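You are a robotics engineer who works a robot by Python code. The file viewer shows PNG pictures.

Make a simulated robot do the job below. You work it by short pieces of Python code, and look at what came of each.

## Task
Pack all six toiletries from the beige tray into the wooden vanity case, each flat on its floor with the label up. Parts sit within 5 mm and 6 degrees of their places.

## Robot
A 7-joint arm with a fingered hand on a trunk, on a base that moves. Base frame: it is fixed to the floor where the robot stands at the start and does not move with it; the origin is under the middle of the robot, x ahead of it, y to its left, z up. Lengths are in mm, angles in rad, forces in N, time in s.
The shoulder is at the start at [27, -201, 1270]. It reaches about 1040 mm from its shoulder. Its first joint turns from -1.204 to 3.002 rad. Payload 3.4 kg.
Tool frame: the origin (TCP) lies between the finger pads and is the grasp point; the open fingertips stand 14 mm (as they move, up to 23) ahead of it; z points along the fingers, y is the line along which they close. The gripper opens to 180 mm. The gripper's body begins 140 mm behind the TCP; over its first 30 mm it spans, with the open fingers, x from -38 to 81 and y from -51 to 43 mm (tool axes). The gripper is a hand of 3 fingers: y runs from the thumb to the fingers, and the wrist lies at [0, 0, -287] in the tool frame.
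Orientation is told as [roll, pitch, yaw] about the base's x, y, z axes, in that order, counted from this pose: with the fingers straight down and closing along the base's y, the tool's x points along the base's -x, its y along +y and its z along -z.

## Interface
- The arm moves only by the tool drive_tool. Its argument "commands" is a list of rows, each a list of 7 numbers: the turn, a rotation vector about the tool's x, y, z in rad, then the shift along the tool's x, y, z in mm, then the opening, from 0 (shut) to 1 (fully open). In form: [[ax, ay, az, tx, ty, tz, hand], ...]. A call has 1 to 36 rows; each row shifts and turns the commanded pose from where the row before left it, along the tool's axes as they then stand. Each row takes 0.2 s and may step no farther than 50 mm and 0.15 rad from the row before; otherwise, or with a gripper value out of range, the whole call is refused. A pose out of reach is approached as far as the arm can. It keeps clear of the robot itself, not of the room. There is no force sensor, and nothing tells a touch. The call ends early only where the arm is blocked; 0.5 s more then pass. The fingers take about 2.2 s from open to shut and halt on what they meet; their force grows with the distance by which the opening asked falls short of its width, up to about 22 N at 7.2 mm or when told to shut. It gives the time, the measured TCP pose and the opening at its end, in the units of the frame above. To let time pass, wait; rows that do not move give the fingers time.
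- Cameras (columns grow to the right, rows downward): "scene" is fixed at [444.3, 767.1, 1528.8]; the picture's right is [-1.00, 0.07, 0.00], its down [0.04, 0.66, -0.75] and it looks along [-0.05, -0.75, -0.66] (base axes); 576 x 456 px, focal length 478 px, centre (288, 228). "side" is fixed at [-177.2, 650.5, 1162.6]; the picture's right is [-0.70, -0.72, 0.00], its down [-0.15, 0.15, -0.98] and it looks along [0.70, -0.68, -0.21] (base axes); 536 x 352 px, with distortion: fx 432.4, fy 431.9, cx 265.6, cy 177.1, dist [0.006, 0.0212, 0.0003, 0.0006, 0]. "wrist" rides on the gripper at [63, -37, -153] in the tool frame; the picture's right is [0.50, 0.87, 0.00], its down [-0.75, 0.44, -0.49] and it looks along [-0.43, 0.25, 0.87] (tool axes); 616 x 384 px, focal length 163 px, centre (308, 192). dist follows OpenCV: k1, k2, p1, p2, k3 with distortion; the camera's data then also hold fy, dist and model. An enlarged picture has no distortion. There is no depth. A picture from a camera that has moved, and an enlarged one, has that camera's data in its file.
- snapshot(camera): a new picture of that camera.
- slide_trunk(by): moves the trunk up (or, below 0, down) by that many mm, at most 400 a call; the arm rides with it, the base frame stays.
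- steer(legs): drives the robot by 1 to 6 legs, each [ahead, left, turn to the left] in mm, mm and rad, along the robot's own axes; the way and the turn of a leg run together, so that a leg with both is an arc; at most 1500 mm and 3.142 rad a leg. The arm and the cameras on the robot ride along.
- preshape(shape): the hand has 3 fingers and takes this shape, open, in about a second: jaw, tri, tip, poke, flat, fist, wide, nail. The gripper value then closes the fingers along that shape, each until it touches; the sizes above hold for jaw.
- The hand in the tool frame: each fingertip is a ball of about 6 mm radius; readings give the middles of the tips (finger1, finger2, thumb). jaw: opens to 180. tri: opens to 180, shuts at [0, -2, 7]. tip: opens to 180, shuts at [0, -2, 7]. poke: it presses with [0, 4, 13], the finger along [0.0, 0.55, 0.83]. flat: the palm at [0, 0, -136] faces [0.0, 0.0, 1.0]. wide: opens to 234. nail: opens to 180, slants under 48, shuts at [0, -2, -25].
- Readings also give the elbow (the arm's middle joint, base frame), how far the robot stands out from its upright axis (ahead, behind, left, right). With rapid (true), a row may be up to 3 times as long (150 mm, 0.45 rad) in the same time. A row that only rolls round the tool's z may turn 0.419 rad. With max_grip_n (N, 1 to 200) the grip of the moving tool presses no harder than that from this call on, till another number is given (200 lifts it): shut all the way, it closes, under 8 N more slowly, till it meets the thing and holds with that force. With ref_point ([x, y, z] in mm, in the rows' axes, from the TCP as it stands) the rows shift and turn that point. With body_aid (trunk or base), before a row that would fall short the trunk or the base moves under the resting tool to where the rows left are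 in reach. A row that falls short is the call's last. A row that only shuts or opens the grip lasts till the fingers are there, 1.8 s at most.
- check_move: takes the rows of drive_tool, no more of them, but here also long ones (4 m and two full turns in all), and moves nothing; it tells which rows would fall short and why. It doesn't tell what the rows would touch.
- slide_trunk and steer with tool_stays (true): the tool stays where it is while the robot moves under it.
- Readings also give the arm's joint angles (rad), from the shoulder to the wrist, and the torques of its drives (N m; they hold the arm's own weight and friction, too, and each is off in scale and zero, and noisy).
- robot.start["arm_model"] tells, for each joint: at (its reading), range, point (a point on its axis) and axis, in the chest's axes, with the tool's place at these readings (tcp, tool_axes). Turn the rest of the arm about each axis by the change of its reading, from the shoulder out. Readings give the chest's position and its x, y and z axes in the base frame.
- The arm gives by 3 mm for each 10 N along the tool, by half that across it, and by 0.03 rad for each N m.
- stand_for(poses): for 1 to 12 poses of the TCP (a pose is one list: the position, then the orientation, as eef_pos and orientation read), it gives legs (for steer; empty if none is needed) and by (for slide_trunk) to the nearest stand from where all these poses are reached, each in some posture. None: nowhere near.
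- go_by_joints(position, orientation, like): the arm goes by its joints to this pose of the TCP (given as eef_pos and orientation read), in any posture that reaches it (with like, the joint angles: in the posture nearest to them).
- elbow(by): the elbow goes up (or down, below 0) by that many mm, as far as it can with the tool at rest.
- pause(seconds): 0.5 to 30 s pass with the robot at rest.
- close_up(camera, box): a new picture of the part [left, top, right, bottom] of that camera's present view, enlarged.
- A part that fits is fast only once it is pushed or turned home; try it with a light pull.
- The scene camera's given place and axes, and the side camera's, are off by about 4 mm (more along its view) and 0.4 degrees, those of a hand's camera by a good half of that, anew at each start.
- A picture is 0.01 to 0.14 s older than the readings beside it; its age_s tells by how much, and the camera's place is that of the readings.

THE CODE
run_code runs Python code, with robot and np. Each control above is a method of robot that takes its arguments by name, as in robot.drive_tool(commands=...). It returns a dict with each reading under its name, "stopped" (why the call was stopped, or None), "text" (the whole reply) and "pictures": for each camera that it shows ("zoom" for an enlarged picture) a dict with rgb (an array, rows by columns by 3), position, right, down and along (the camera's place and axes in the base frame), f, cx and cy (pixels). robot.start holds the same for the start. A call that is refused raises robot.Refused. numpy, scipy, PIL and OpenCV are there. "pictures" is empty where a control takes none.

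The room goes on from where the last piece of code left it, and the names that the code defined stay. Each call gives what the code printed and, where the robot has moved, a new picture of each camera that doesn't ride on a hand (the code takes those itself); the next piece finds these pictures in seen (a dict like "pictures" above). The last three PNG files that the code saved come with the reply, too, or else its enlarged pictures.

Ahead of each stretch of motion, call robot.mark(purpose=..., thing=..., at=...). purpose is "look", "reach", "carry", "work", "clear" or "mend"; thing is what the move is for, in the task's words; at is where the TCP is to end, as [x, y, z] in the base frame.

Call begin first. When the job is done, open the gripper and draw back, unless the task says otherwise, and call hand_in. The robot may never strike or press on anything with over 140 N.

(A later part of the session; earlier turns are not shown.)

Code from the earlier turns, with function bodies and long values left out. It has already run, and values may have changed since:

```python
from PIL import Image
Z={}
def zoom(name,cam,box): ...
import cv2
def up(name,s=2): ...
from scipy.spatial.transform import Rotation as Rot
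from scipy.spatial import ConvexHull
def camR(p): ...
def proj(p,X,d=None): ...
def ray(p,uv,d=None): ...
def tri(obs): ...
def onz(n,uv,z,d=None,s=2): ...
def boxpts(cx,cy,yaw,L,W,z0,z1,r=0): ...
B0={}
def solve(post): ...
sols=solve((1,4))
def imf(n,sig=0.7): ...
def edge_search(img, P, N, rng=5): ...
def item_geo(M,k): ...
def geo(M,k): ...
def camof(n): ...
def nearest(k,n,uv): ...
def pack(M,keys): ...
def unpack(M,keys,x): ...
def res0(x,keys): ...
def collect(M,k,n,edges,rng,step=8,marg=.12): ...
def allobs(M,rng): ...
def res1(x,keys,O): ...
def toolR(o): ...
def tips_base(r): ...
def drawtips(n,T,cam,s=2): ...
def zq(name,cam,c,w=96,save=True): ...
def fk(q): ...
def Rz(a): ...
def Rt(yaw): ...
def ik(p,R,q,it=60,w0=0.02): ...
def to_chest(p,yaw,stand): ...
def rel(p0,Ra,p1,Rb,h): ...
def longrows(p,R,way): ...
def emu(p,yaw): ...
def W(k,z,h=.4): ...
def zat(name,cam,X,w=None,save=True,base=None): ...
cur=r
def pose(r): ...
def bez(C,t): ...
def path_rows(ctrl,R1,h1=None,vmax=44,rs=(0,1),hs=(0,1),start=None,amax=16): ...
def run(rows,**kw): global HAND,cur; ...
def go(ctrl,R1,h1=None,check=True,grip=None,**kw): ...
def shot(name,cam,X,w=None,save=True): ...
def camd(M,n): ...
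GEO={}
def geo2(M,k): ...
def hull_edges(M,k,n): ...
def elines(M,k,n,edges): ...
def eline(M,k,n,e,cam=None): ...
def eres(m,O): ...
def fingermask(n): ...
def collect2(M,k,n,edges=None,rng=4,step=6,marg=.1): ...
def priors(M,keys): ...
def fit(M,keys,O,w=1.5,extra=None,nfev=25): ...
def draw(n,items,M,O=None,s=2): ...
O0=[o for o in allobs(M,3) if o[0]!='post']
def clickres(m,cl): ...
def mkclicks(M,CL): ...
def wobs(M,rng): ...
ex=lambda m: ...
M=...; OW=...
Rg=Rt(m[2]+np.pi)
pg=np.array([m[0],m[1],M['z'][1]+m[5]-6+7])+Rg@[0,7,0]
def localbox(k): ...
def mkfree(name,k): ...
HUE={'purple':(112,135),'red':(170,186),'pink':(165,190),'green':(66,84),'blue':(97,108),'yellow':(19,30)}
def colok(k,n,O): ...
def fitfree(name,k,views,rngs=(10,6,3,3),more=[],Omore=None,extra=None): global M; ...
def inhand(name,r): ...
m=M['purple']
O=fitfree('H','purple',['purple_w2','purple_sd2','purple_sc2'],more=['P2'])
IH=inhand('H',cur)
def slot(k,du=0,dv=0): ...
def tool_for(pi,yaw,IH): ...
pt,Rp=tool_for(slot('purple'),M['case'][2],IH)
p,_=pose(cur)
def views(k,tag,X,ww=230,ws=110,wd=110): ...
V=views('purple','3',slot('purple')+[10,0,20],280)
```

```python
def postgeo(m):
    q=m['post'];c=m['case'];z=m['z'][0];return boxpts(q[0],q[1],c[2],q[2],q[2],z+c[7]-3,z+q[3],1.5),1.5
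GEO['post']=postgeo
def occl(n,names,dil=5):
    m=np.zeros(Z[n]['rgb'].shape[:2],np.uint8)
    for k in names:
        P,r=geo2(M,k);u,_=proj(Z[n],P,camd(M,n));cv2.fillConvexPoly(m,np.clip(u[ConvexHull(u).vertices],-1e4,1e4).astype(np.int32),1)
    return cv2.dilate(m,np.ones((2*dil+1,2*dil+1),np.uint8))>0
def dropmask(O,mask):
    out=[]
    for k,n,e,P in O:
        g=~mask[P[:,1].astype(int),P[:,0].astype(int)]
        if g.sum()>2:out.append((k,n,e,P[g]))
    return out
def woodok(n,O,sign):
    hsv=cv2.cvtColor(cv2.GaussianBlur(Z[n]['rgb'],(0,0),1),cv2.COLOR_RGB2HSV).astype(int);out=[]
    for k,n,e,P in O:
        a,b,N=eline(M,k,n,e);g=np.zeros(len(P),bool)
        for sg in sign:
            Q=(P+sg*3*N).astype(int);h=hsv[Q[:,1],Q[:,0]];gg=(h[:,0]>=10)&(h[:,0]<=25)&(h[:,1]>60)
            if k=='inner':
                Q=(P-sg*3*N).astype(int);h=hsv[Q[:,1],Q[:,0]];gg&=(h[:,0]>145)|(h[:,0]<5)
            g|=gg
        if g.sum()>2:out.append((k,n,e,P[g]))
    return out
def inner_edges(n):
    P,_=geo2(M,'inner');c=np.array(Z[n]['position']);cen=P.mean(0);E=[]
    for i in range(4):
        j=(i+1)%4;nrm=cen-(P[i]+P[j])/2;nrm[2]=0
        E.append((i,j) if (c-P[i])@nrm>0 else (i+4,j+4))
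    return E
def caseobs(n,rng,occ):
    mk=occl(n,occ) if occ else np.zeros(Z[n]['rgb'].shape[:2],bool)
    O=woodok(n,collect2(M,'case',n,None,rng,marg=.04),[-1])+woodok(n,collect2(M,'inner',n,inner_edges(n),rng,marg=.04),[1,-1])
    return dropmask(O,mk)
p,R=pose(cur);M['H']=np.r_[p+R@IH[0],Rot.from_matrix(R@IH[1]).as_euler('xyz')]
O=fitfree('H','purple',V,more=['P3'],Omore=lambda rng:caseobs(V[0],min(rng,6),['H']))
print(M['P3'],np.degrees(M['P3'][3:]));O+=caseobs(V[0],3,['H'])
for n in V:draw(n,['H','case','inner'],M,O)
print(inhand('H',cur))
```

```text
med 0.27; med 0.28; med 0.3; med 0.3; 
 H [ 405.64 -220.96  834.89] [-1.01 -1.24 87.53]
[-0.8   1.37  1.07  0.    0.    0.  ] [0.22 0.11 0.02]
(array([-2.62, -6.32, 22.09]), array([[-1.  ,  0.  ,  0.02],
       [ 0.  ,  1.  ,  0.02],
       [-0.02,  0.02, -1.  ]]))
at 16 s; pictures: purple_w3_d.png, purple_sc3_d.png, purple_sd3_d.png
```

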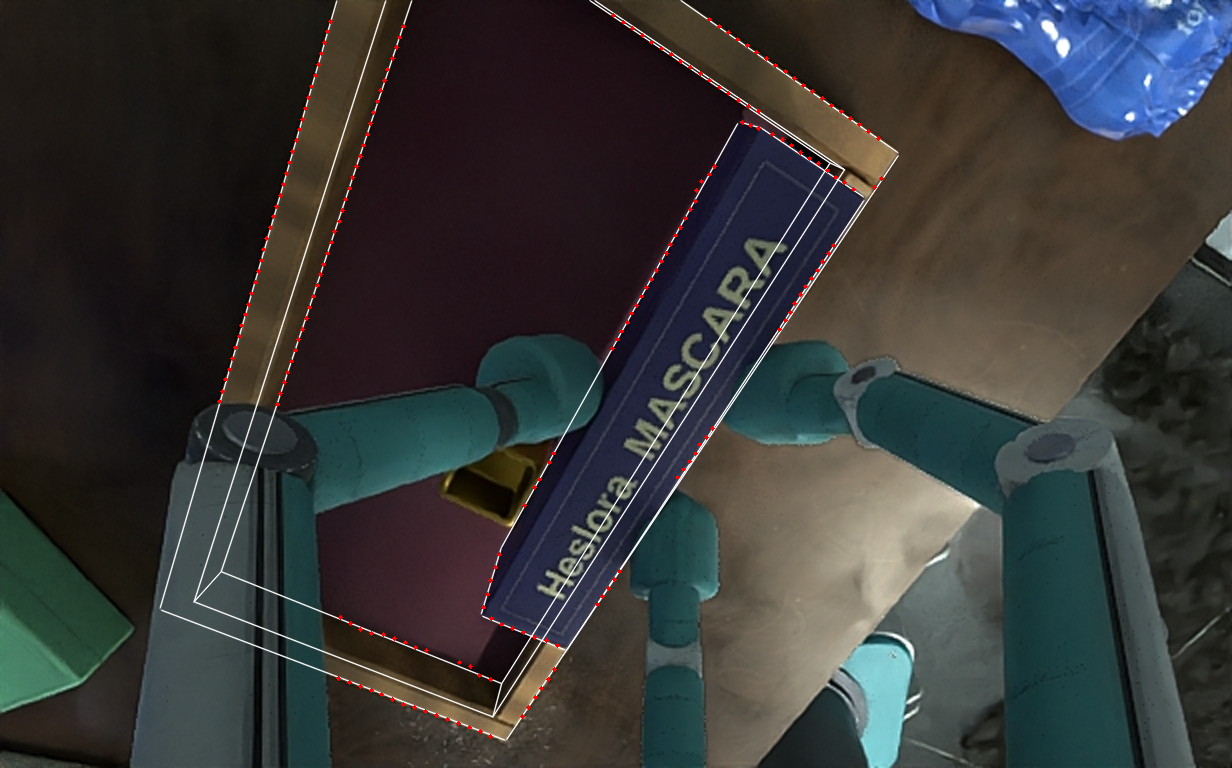

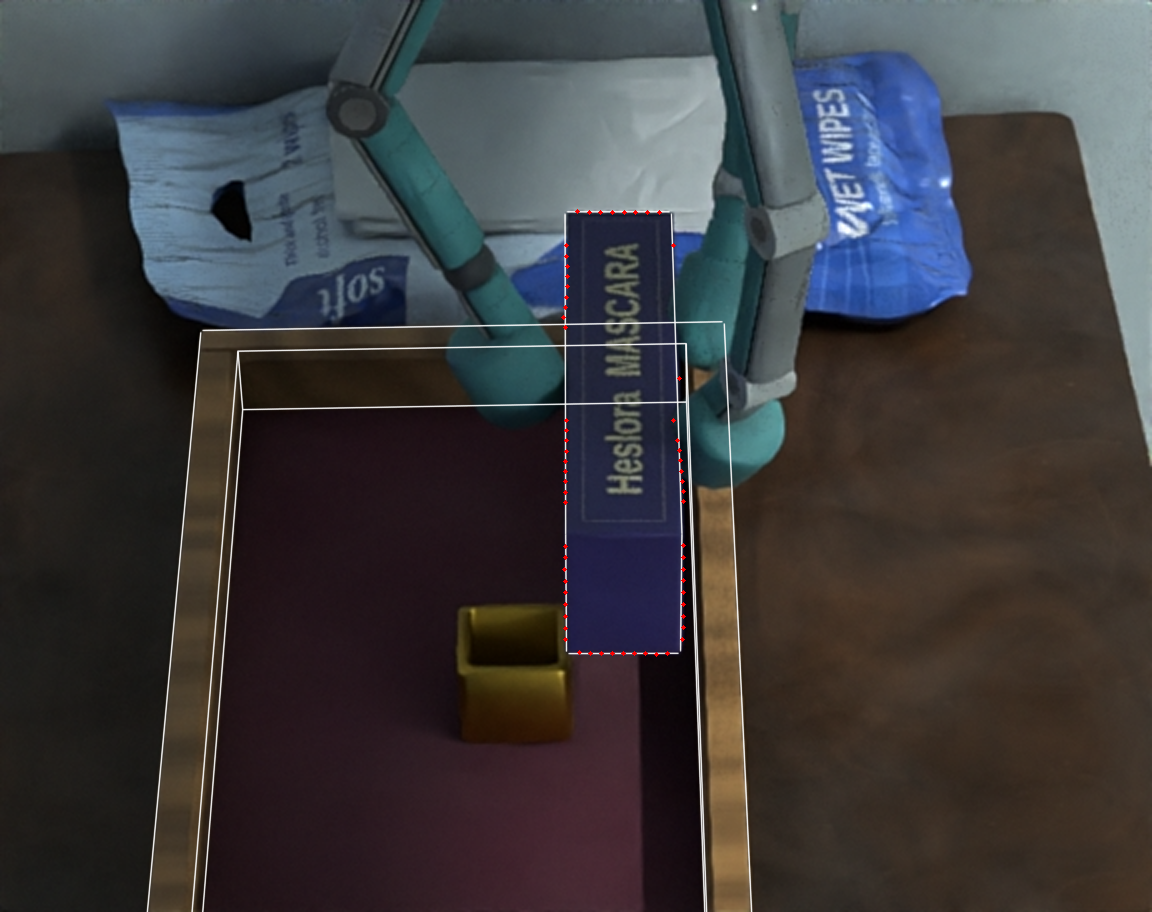

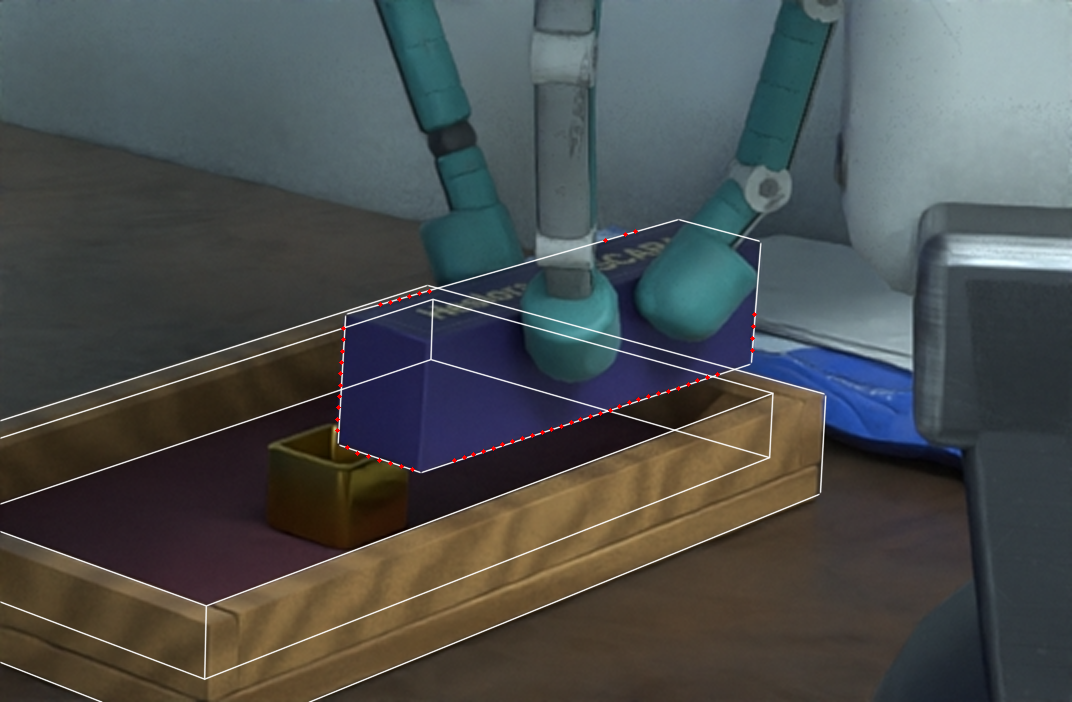

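```python
M['ch']=np.array([0.5,0.,0.])  # chamfer of the inner top edge, extra inner L, extra inner W
def innergeo(m):
    c=m['case'];z=m['z'][0];L=c[3]-2*c[6]+m['ch'][1];Wd=c[4]-2*c[6]+m['ch'][2]
    a=boxpts(*c[:3],L,Wd,z+c[7],z+c[5]);b=boxpts(*c[:3],L+2*m['ch'][0],Wd+2*m['ch'][0],z+c[7],z+c[5]);return np.r_[a[:4],b[4:]],0
GEO['inner']=innergeo
M['post']=np.array([433.3,-168.7,26,34.])
shot('post_w3','wrist',[433,-169,810],103);shot('end_w3','wrist',[420,-290,810],140)
def postobs(n,rng,occ=[]):
    O=collect2(M,'post',n,[e for e in hull_edges(M,'post',n) if max(e)>3],rng,4)
    return dropmask(O,occl(n,occ)) if occ else O
Z['case_sc']=Z['case_sc']
def statobs(rng):
    O=[o for o in O0+OW if o[0] not in('case','inner')]
    for n in('case_sc','case_sd','case_w0'): O+=caseobs(n,rng,[])+postobs(n,rng+1)
    for n in('purple_w3','end_w3','post_w3','purple_sc3','purple_sd3'): O+=caseobs(n,rng,['H'])
    O+=postobs('purple_sc3',rng,['H'])+postobs('purple_sd3',rng,['H'])+postobs('post_w3',rng+2,['H'])
    for n in V+['end_w3']: O+=colok('purple',n,collect2(M,'H',n,None,3))
    return O
KEYS=list(B0)+['case','ch','post','z','r','scene','side','wrist','P0','P1','P3','H']
ex=lambda m:np.r_[(m['r']-[2.5,.5])*[1,20],m['ch'][1:]*3]
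for rng in(3,3):
    OS=statobs(rng);M=fit(M,KEYS,OS,extra=ex,nfev=12)
print()
for k in KEYS:print(k,M[k],np.degrees(M[k][3:]) if k in('scene','side','wrist','P0','P1','P3','H') else '')
def incase(p):
    c=M['case'];d=np.array(p[:2])-c[:2];return np.array([d@[np.cos(c[2]),np.sin(c[2])],d@[np.sin(c[2]),-np.cos(c[2])]])
print('post u,v',incase(M['post']),'inner',M['case'][3:5]-2*M['case'][6]+M['ch'][1:],'H u,v',incase(M['H']),np.degrees(M['case'][2]),inhand('H',cur))
draw('post_w3',['H','post'],M,OS);draw('end_w3',['H','case','inner'],M,OS);draw('case_sc',['case','inner','post'],M,OS)
```

```text
med 0.17; med 0.17; 
red [776.17 269.12  -2.12  54.39  26.55  33.39] 
purple [538.57 291.35  -1.69 138.05  26.28  33.92] 
green [586.31 -27.54   2.43  81.92  54.18  32.69] 
blue [788.21  58.81  -1.43 165.31  26.12  32.8 ] 
yellow [684.33 223.5    2.68  53.84  54.24  33.05] 
pink [412.45 281.48  -2.82 109.75  54.15  33.64] 
case [ 448.41 -186.73    1.53  244.25  132.85   28.77    9.95   10.71] 
ch [ 1.82  0.03 -0.03] 
post [ 435.16 -172.23   25.61   33.25] 
z [780.66 784.17] 
r [1.72 0.51] 
scene [-1.5  -1.16  7.67  0.    0.   -0.  ] [ 0.02  0.19 -0.24]
side [ 2.59 -2.33  3.49 -0.    0.   -0.  ] [-0.11  0.01 -0.19]
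wrist [-1.73 -1.7  -1.48 -0.    0.    0.  ] [-0.08  0.02  0.04]
P0 [ 0.09 -0.08 -0.14 -0.   -0.    0.  ] [-0.02 -0.04  0.04]
P1 [-0.04 -0.35  0.11 -0.    0.   -0.  ] [-0.02  0.   -0.01]
P3 [-0.15  0.31 -0.01  0.    0.   -0.  ] [ 0.02  0.04 -0.02]
H [ 407.01 -224.42  835.59   -0.02   -0.02    1.53] [-1.35 -1.1  87.51]
post u,v [ 13.94 -13.84] inner [224.39 112.93] H u,v [-39.35 -39.84] 87.66319102651015 (array([ 0.79, -7.84, 21.38]), array([[-1.  , -0.  ,  0.02],
       [ 0.  ,  1.  ,  0.03],
       [-0.02,  0.03, -1.  ]]))
at 16 s; pictures: post_w3_d.png, end_w3_d.png, case_sc_d.png
```

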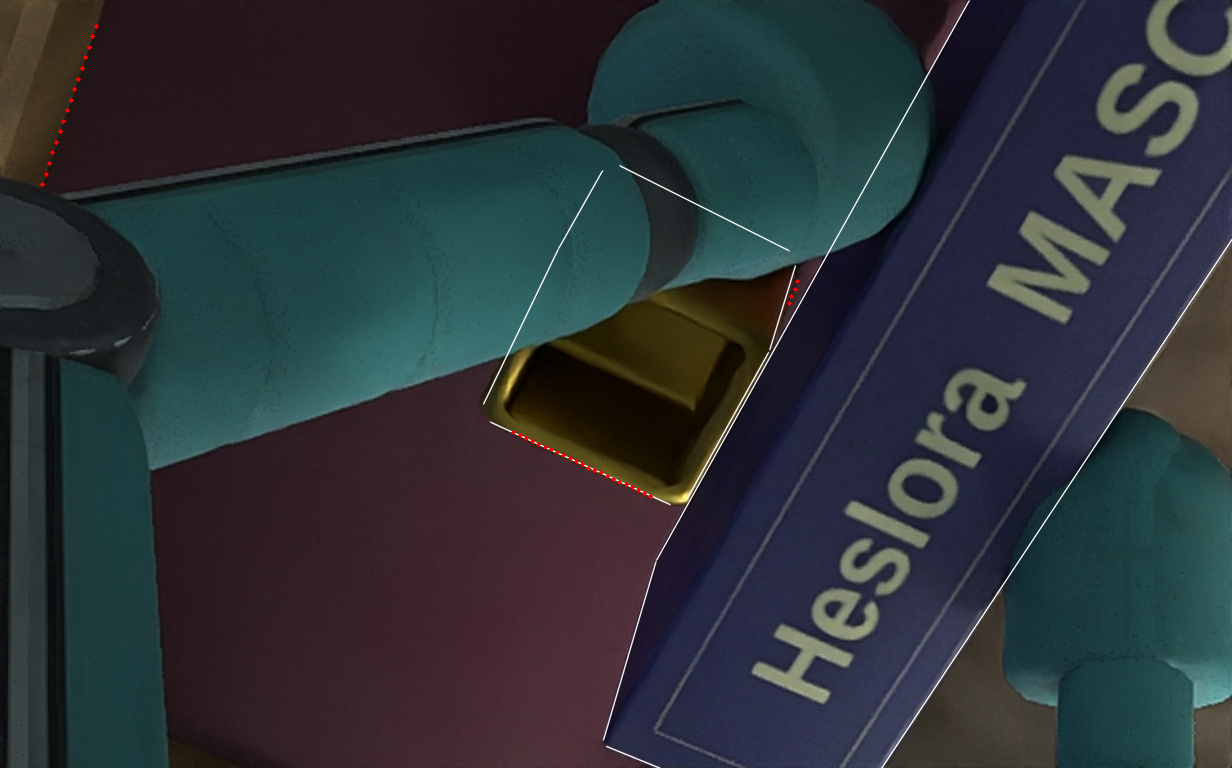

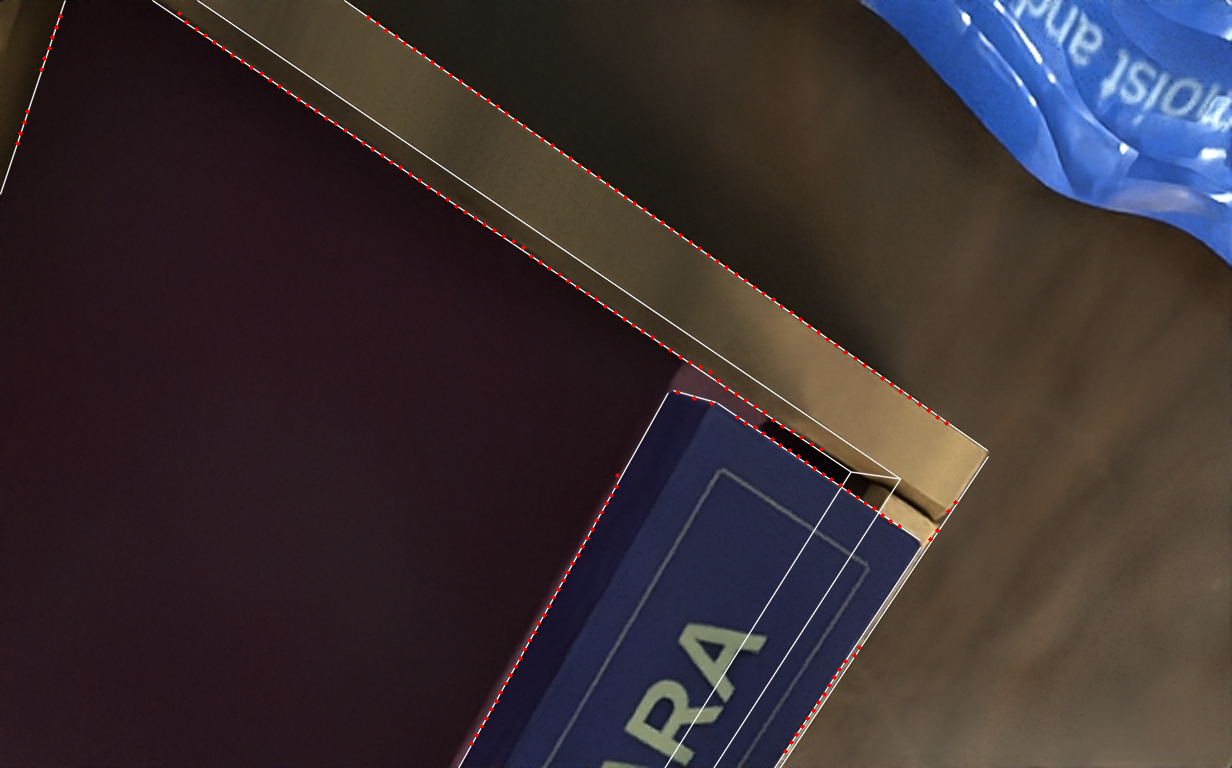

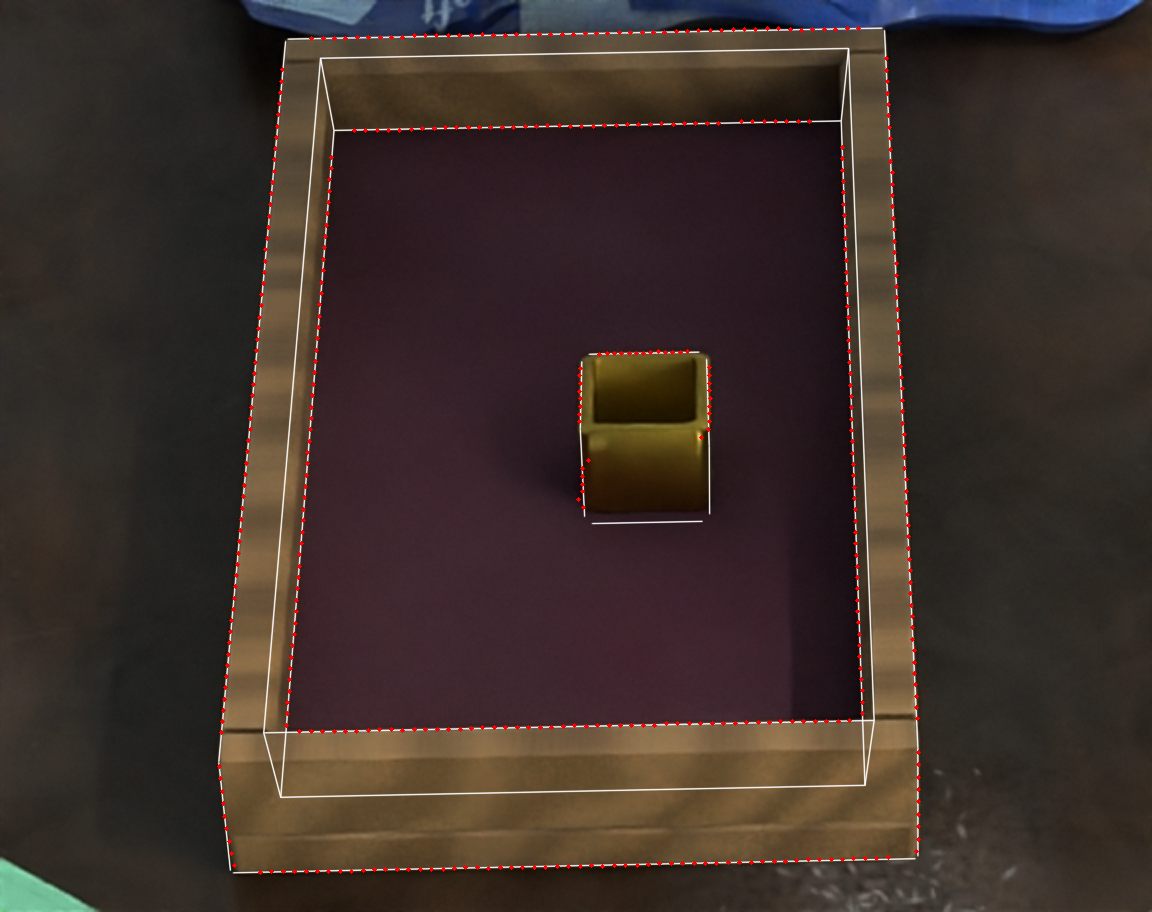

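```python
MOD=27.87
def slot(k,du=0,dv=0):
    i,j,a,b=sols[0][1][k];c=M['case'];u=(j+b/2-4)*MOD+du;v=(i+a/2-2)*MOD+dv
    return np.array([c[0]+u*np.cos(c[2])+v*np.sin(c[2]),c[1]+u*np.sin(c[2])-v*np.cos(c[2]),M['z'][0]+c[7]+M[k][5]/2])
def meas(k,tag,IH,occ=[],ww=280,X=None,rngs=(8,5,3,3),show=True):
    p,R=pose(cur);M['H']=np.r_[p+R@IH[0],Rot.from_matrix(R@IH[1]).as_euler('xyz')];mkfree('H',k)
    V=views(k,tag,M['H'][:3] if X is None else X,ww)
    O=fitfree('H',k,V,rngs=rngs,more=['P'+tag],Omore=lambda rng:caseobs(V[0],min(rng,5),['H']+occ))
    O+=caseobs(V[0],3,['H']+occ);IH=inhand('H',cur)
    print('P',M['P'+tag][:3],np.degrees(M['P'+tag][3:]),'in hand',IH[0])
    print('off slot u,v',incase(M['H'])-incase(slot(k)),'dz',M['H'][2]-slot(k)[2],'dyaw',(np.degrees(M['H'][5]-M['case'][2])+45)%90-45)
    if show:
        for n in V:draw(n,['H'],M,O)
    return IH
IH=inhand('H',cur)
pt,Rp=tool_for(slot('purple',-.3,-.3),M['case'][2],IH);print(pt)
go([pt+[0,0,24.5]],Rp,None,amax=4);
IH=meas('purple','4',IH)
```

```text
[ 397.44 -225.59  829.89]
t 16.7 stopped None pos [397.3, -225.9, 853.6] ori [ 1.15  0.86 87.83] gap 32.5 
 tips [[17.4, 12.5, 6.6], [-17.8, 13.0, 7.1], [0.6, -23.5, 6.9]] 
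 q [1.845, 2.374, -1.96, 1.981, -1.838, 1.473, 0.22] elbow [60.4, -313.6, 1196.7]
med 0.22; med 0.2; med 0.2; med 0.2; 
 H [ 404.54 -225.68  833.28] [-0.74 -0.02 88.14]
P [-0.55 -0.67  0.04] [-0.14  0.07 -0.  ] in hand [-0.79 -7.64 20.16]
off slot u,v [ 1.09 -0.44] dz 24.9529910410306 dyaw 0.48177831661979553
at 17 s; pictures: scene, side, purple_w4_d.png, purple_sc4_d.png, purple_sd4_d.png
```

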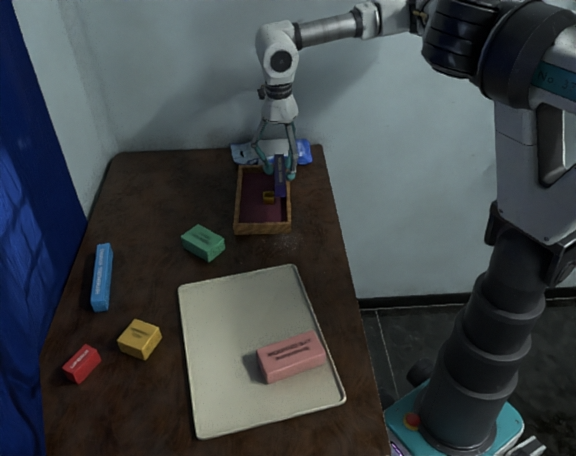

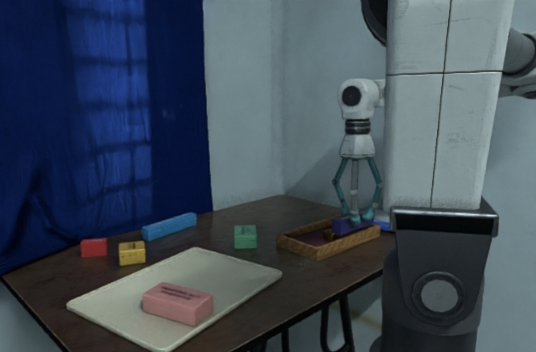

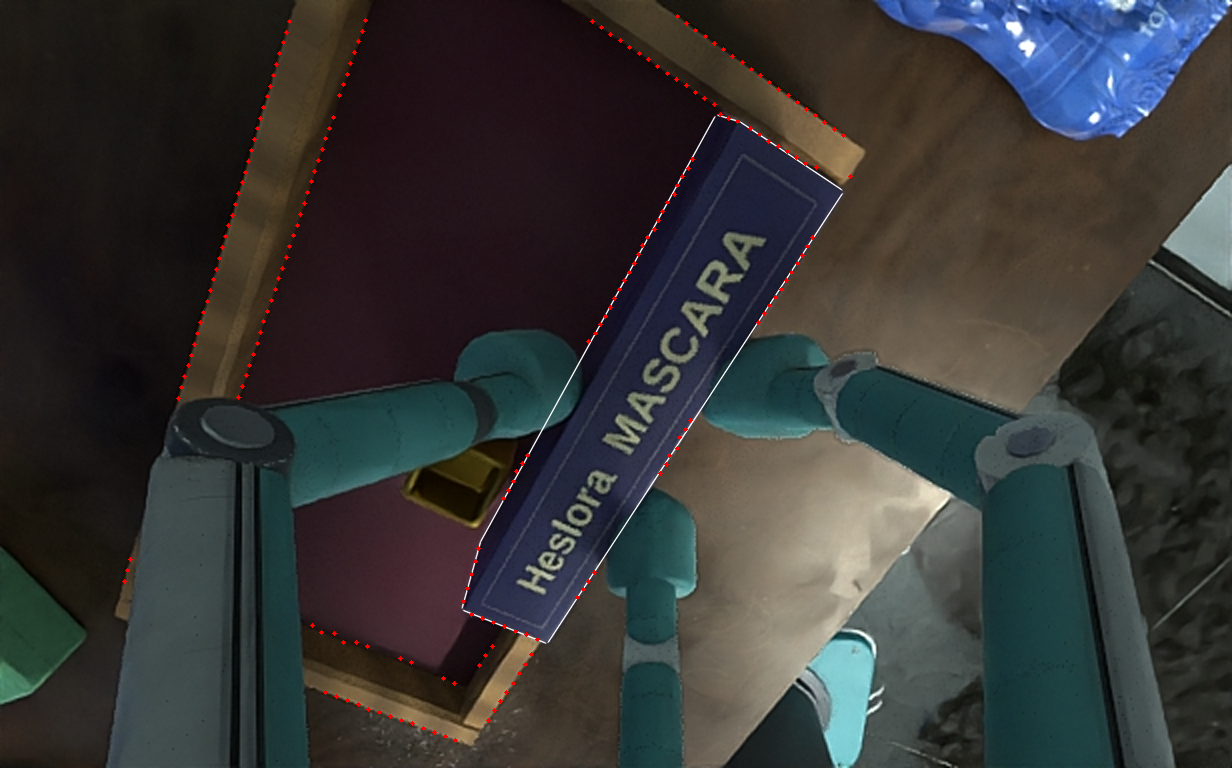

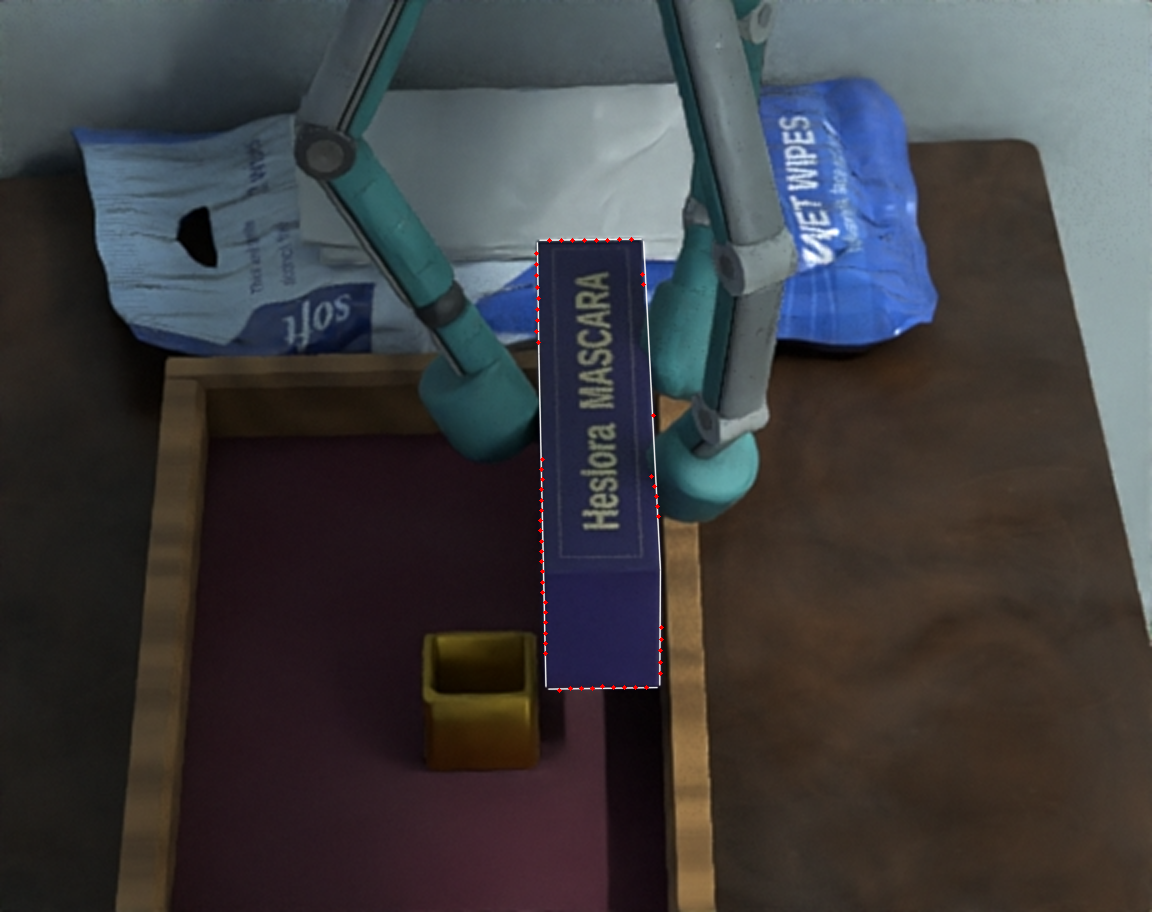

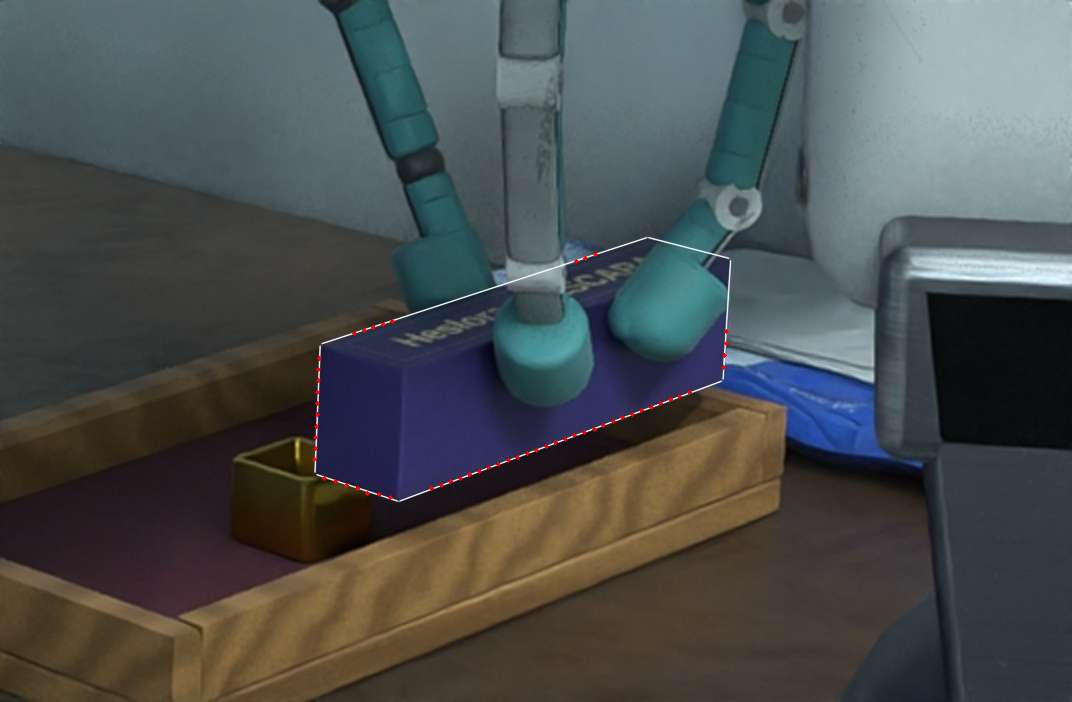

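```python
pt,Rp=tool_for(slot('purple',-.2,-.3),M['case'][2],IH);p,_=pose(cur)
go([np.r_[pt[:2],p[2]-2],np.r_[pt[:2],p[2]-4],pt+[0,0,.5]],Rp,None,vmax=6,amax=3,rs=(0,.35));
IH=meas('purple','5',IH,rngs=(4,3))
```

```text
t 18.3 stopped None pos [397.5, -228.1, 828.9] ori [ 1.83  0.8  87.32] gap 32.3 
 tips [[17.4, 12.5, 6.6], [-17.8, 13.0, 7.1], [0.3, -24.5, 8.6]] 
 q [1.854, 2.354, -2.028, 1.941, -1.855, 1.424, 0.227] elbow [66.0, -312.9, 1195.3]
med 0.24; med 0.19; 
 H [ 404.27 -227.98  808.39] [ 1.26 -0.19 87.35]
P [-0.67 -0.09 -0.78] [-0.05  0.09  0.08] in hand [-0.72 -7.41 20.28]
off slot u,v [-1.22 -0.62] dz 0.062464072535931336 dyaw -0.317048617191368
at 18 s; pictures: scene, side, purple_w5_d.png, purple_sc5_d.png, purple_sd5_d.png
```

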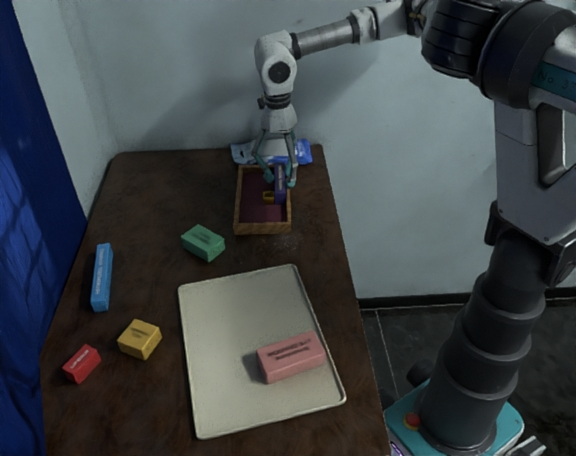

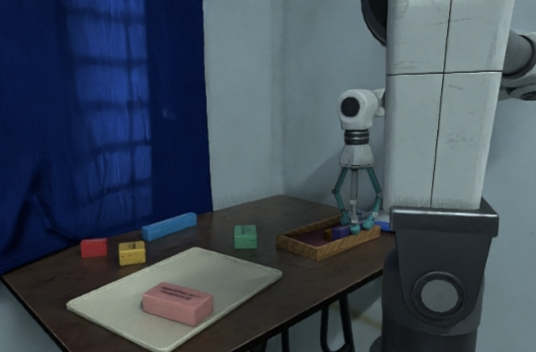

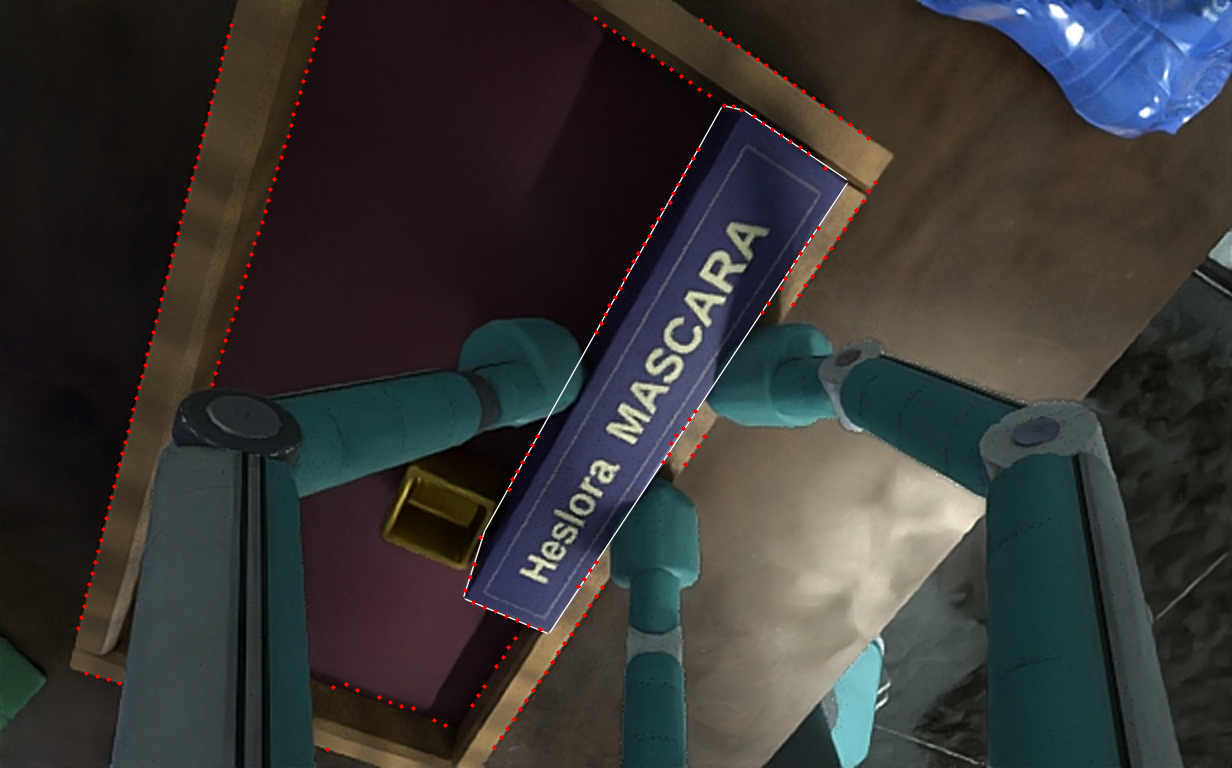

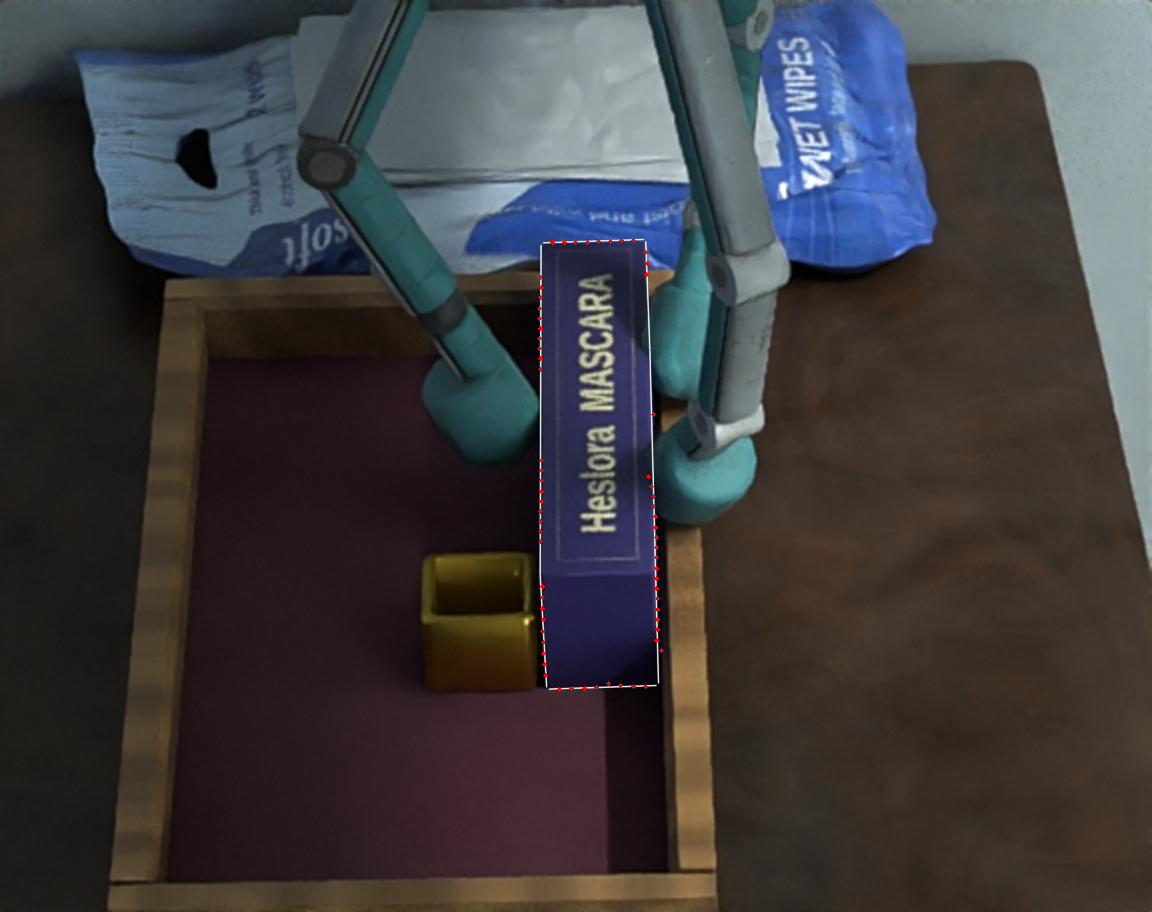

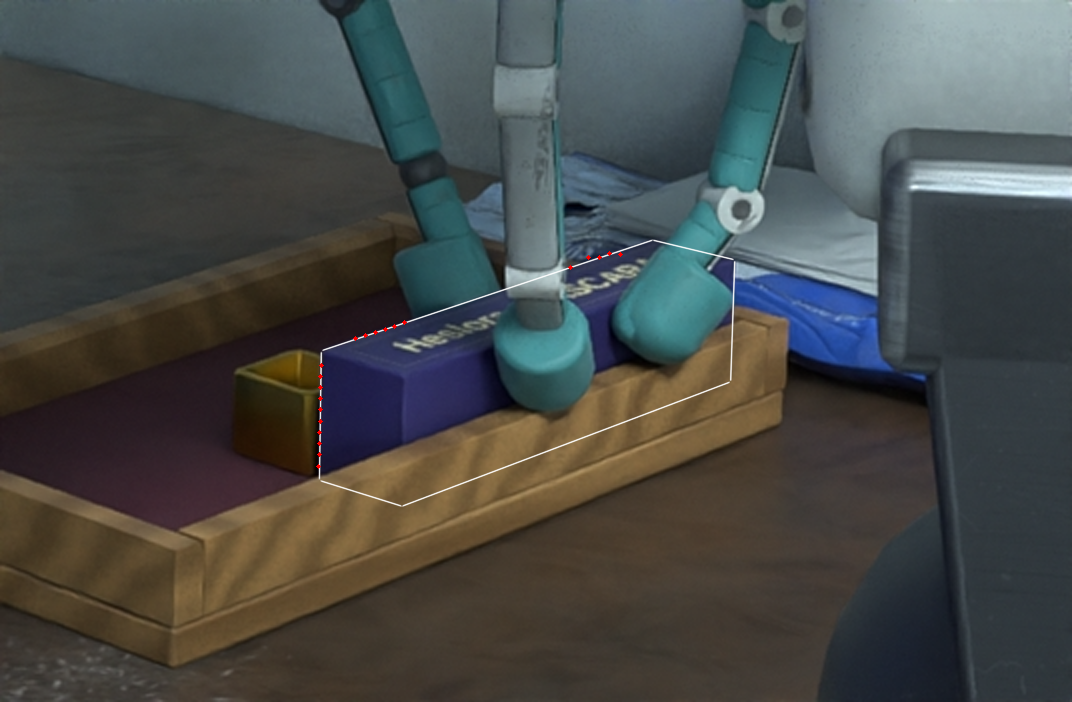

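```python
zq('cur_sc','scene',(80,230),300);zq('cur_sd','side',(130,130),260)
def warp(n,x,cam):
    ys=np.arange(450,-200,-1.);zs=np.arange(1150,770,-1.);Y,Zz=np.meshgrid(ys,zs)
    u,_=proj(Z[n],np.c_[np.full(Y.size,x),Y.ravel(),Zz.ravel()],cam)
    return cv2.remap(Z[n]['rgb'],(u[:,0]-.5).reshape(Y.shape).astype(np.float32),(u[:,1]-.5).reshape(Y.shape).astype(np.float32),cv2.INTER_LINEAR)
zq('cur_sc','scene',(200,190),400)
a=[warp('cur_sc',875,M['scene']),warp('cur_sd',875,M['side']),warp('curtw',875,M['wrist'])]
im=np.concatenate(a,0);im=(255*(im/255.)**.6).astype(np.uint8);Image.fromarray(im).save('warp.png')
```

```text
at 18 s; pictures: cur_sd_u.png, cur_sc_u.png, warp.png
```

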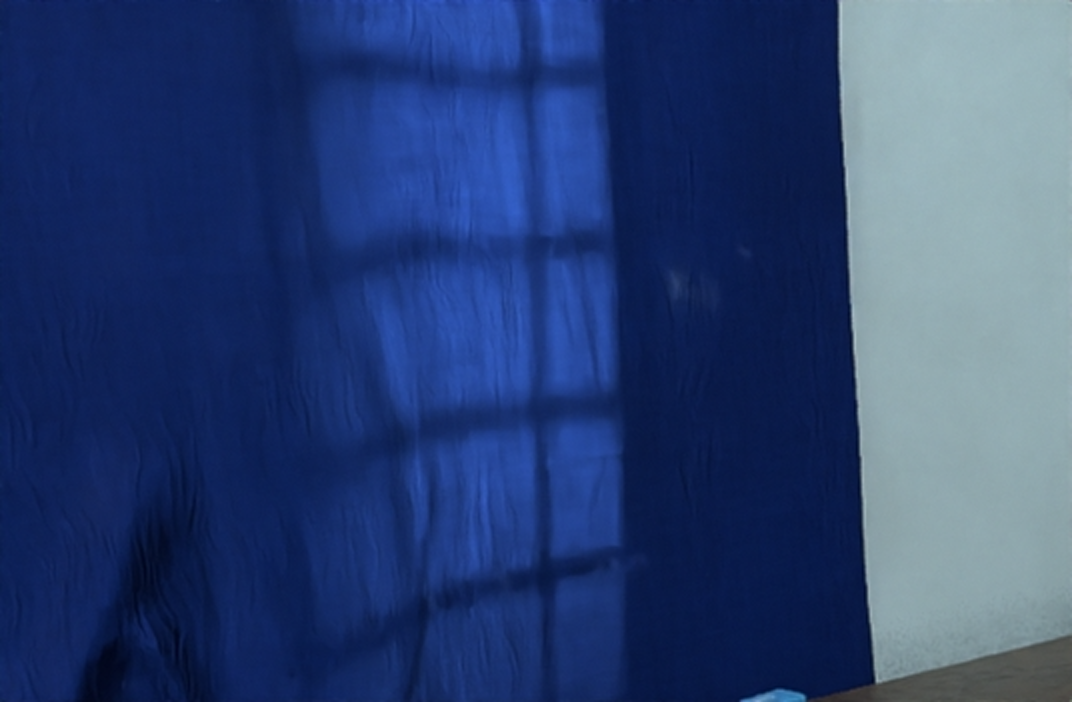

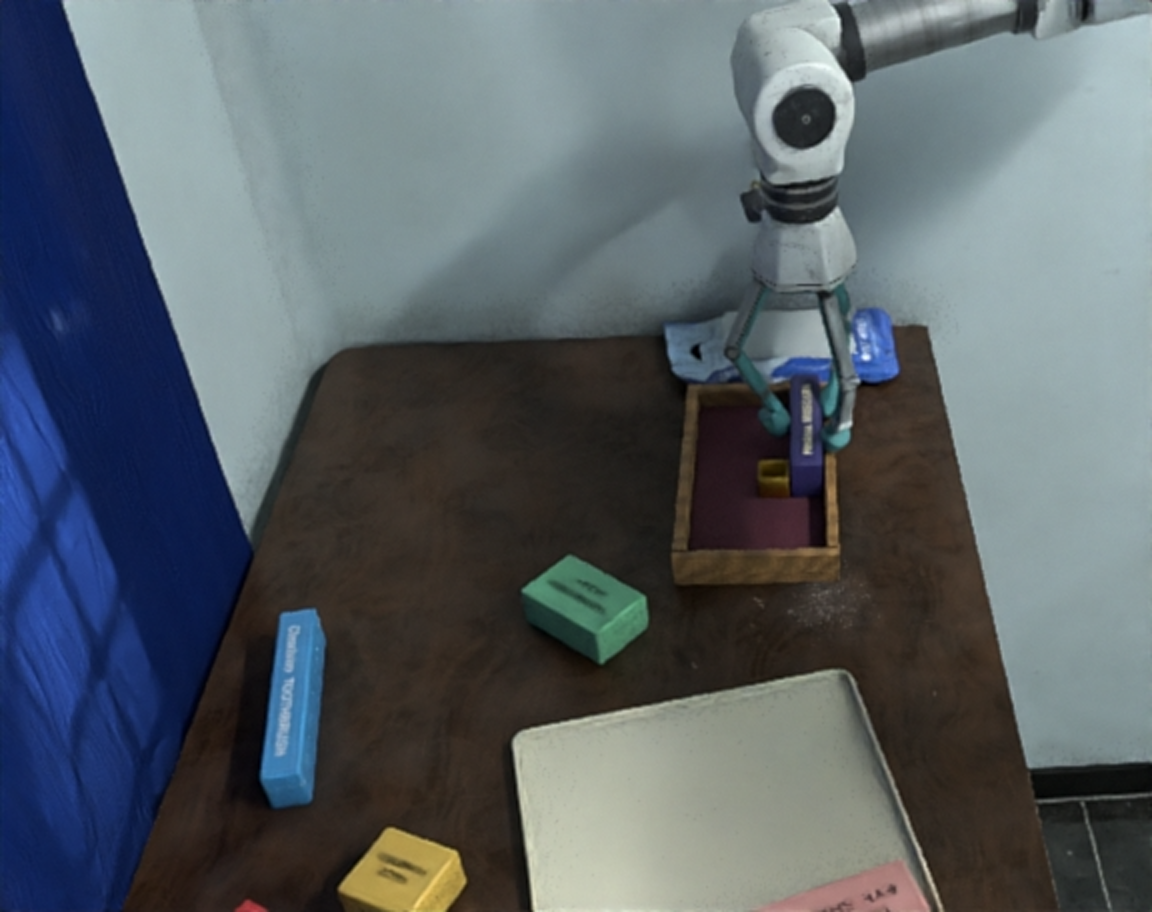

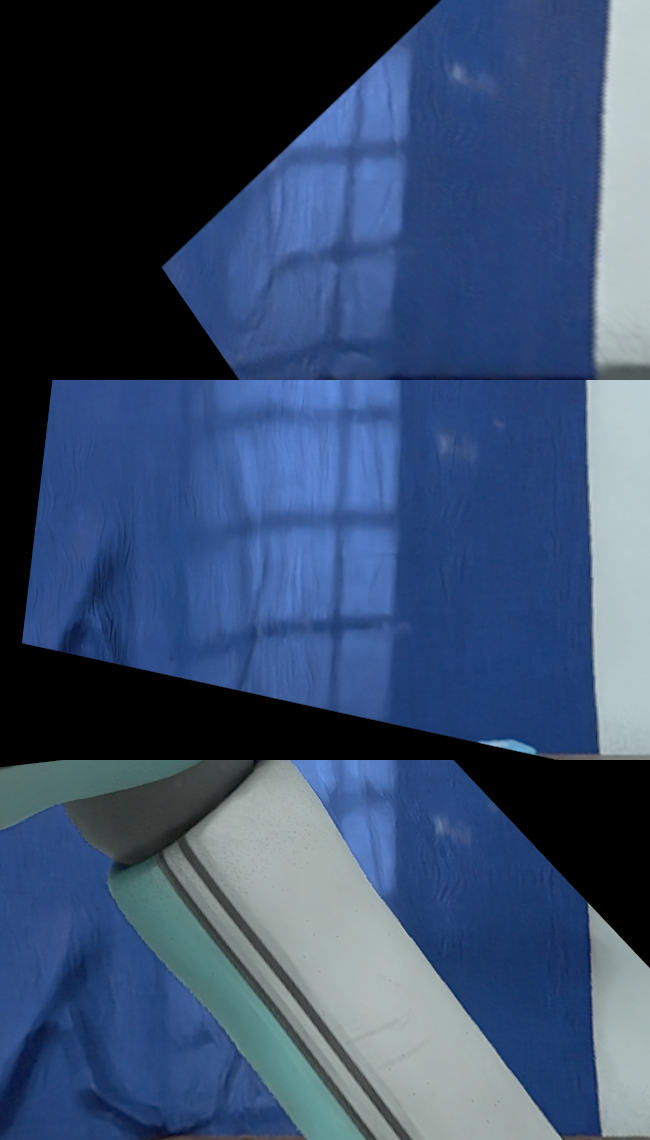

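```python
p,R=pose(cur)
robot.mark(purpose='clear',thing='mascara',at=(p+[0,0,40]).round(1).tolist())
run([[0,0,0,0,0,0,0.30]])
m=M['blue'];Rg=Rt(m[2]+np.pi)
pg=np.array([m[0],m[1],M['z'][0]+33.5-7.5+7])+Rg@[0,7,0];print(pg)
robot.mark(purpose='reach',thing='toothbrush',at=pg.round(1).tolist())
go([p+[0,0,130],pg+[-60,-30,130],pg+[0,0,24]],Rg,0.30,rs=(.15,.9));
def measfree(k,tag,ww=260):
    m=M[k];z0=M['z'][1] if k in('pink','purple') else M['z'][0]
    M['H']=np.array([m[0],m[1],z0+m[5]/2,0,0,m[2]]);mkfree('H',k)
    V=views(k,tag,M['H'][:3],ww)
    O=fitfree('H',k,V,rngs=(6,4,3),more=['P'+tag])
    print('P',M['P'+tag][:3],np.degrees(M['P'+tag][3:]),'in hand',inhand('H',cur)[0])
    for n in V:draw(n,['H'],M,O)
measfree('blue','6')
```

```text
t 19.6 stopped None pos [397.7, -228.2, 828.8] ori [ 1.83  0.8  87.32] gap 53.2 
 tips [[28.9, 16.9, 7.6], [-28.4, 16.7, 7.5], [0.8, -33.5, 8.0]] 
 q [1.854, 2.354, -2.03, 1.941, -1.857, 1.422, 0.227] elbow [66.0, -312.9, 1195.3]
[781.29  57.79 813.66]
t 24.0 stopped None pos [780.0, 61.7, 835.2] ori [ 0.17 -0.11 98.2 ] gap 53.3 
 tips [[28.9, 16.9, 7.6], [-29.1, 17.5, 7.3], [0.8, -33.5, 8.0]] 
 q [1.562, 1.011, -2.023, 0.932, -1.29, 1.182, 0.25] elbow [482.8, -97.1, 1255.2]
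med 0.15; med 0.14; med 0.14; 
 H [788.13  58.8  797.18] [ -0.3    0.01 -81.7 ]
P [ 0.06  0.34 -0.02] [ 0.06 -0.   -0.01] in hand [ 4.11 -7.75 37.99]
at 24 s; pictures: scene, side, blue_w6_d.png, blue_sc6_d.png, blue_sd6_d.png
```

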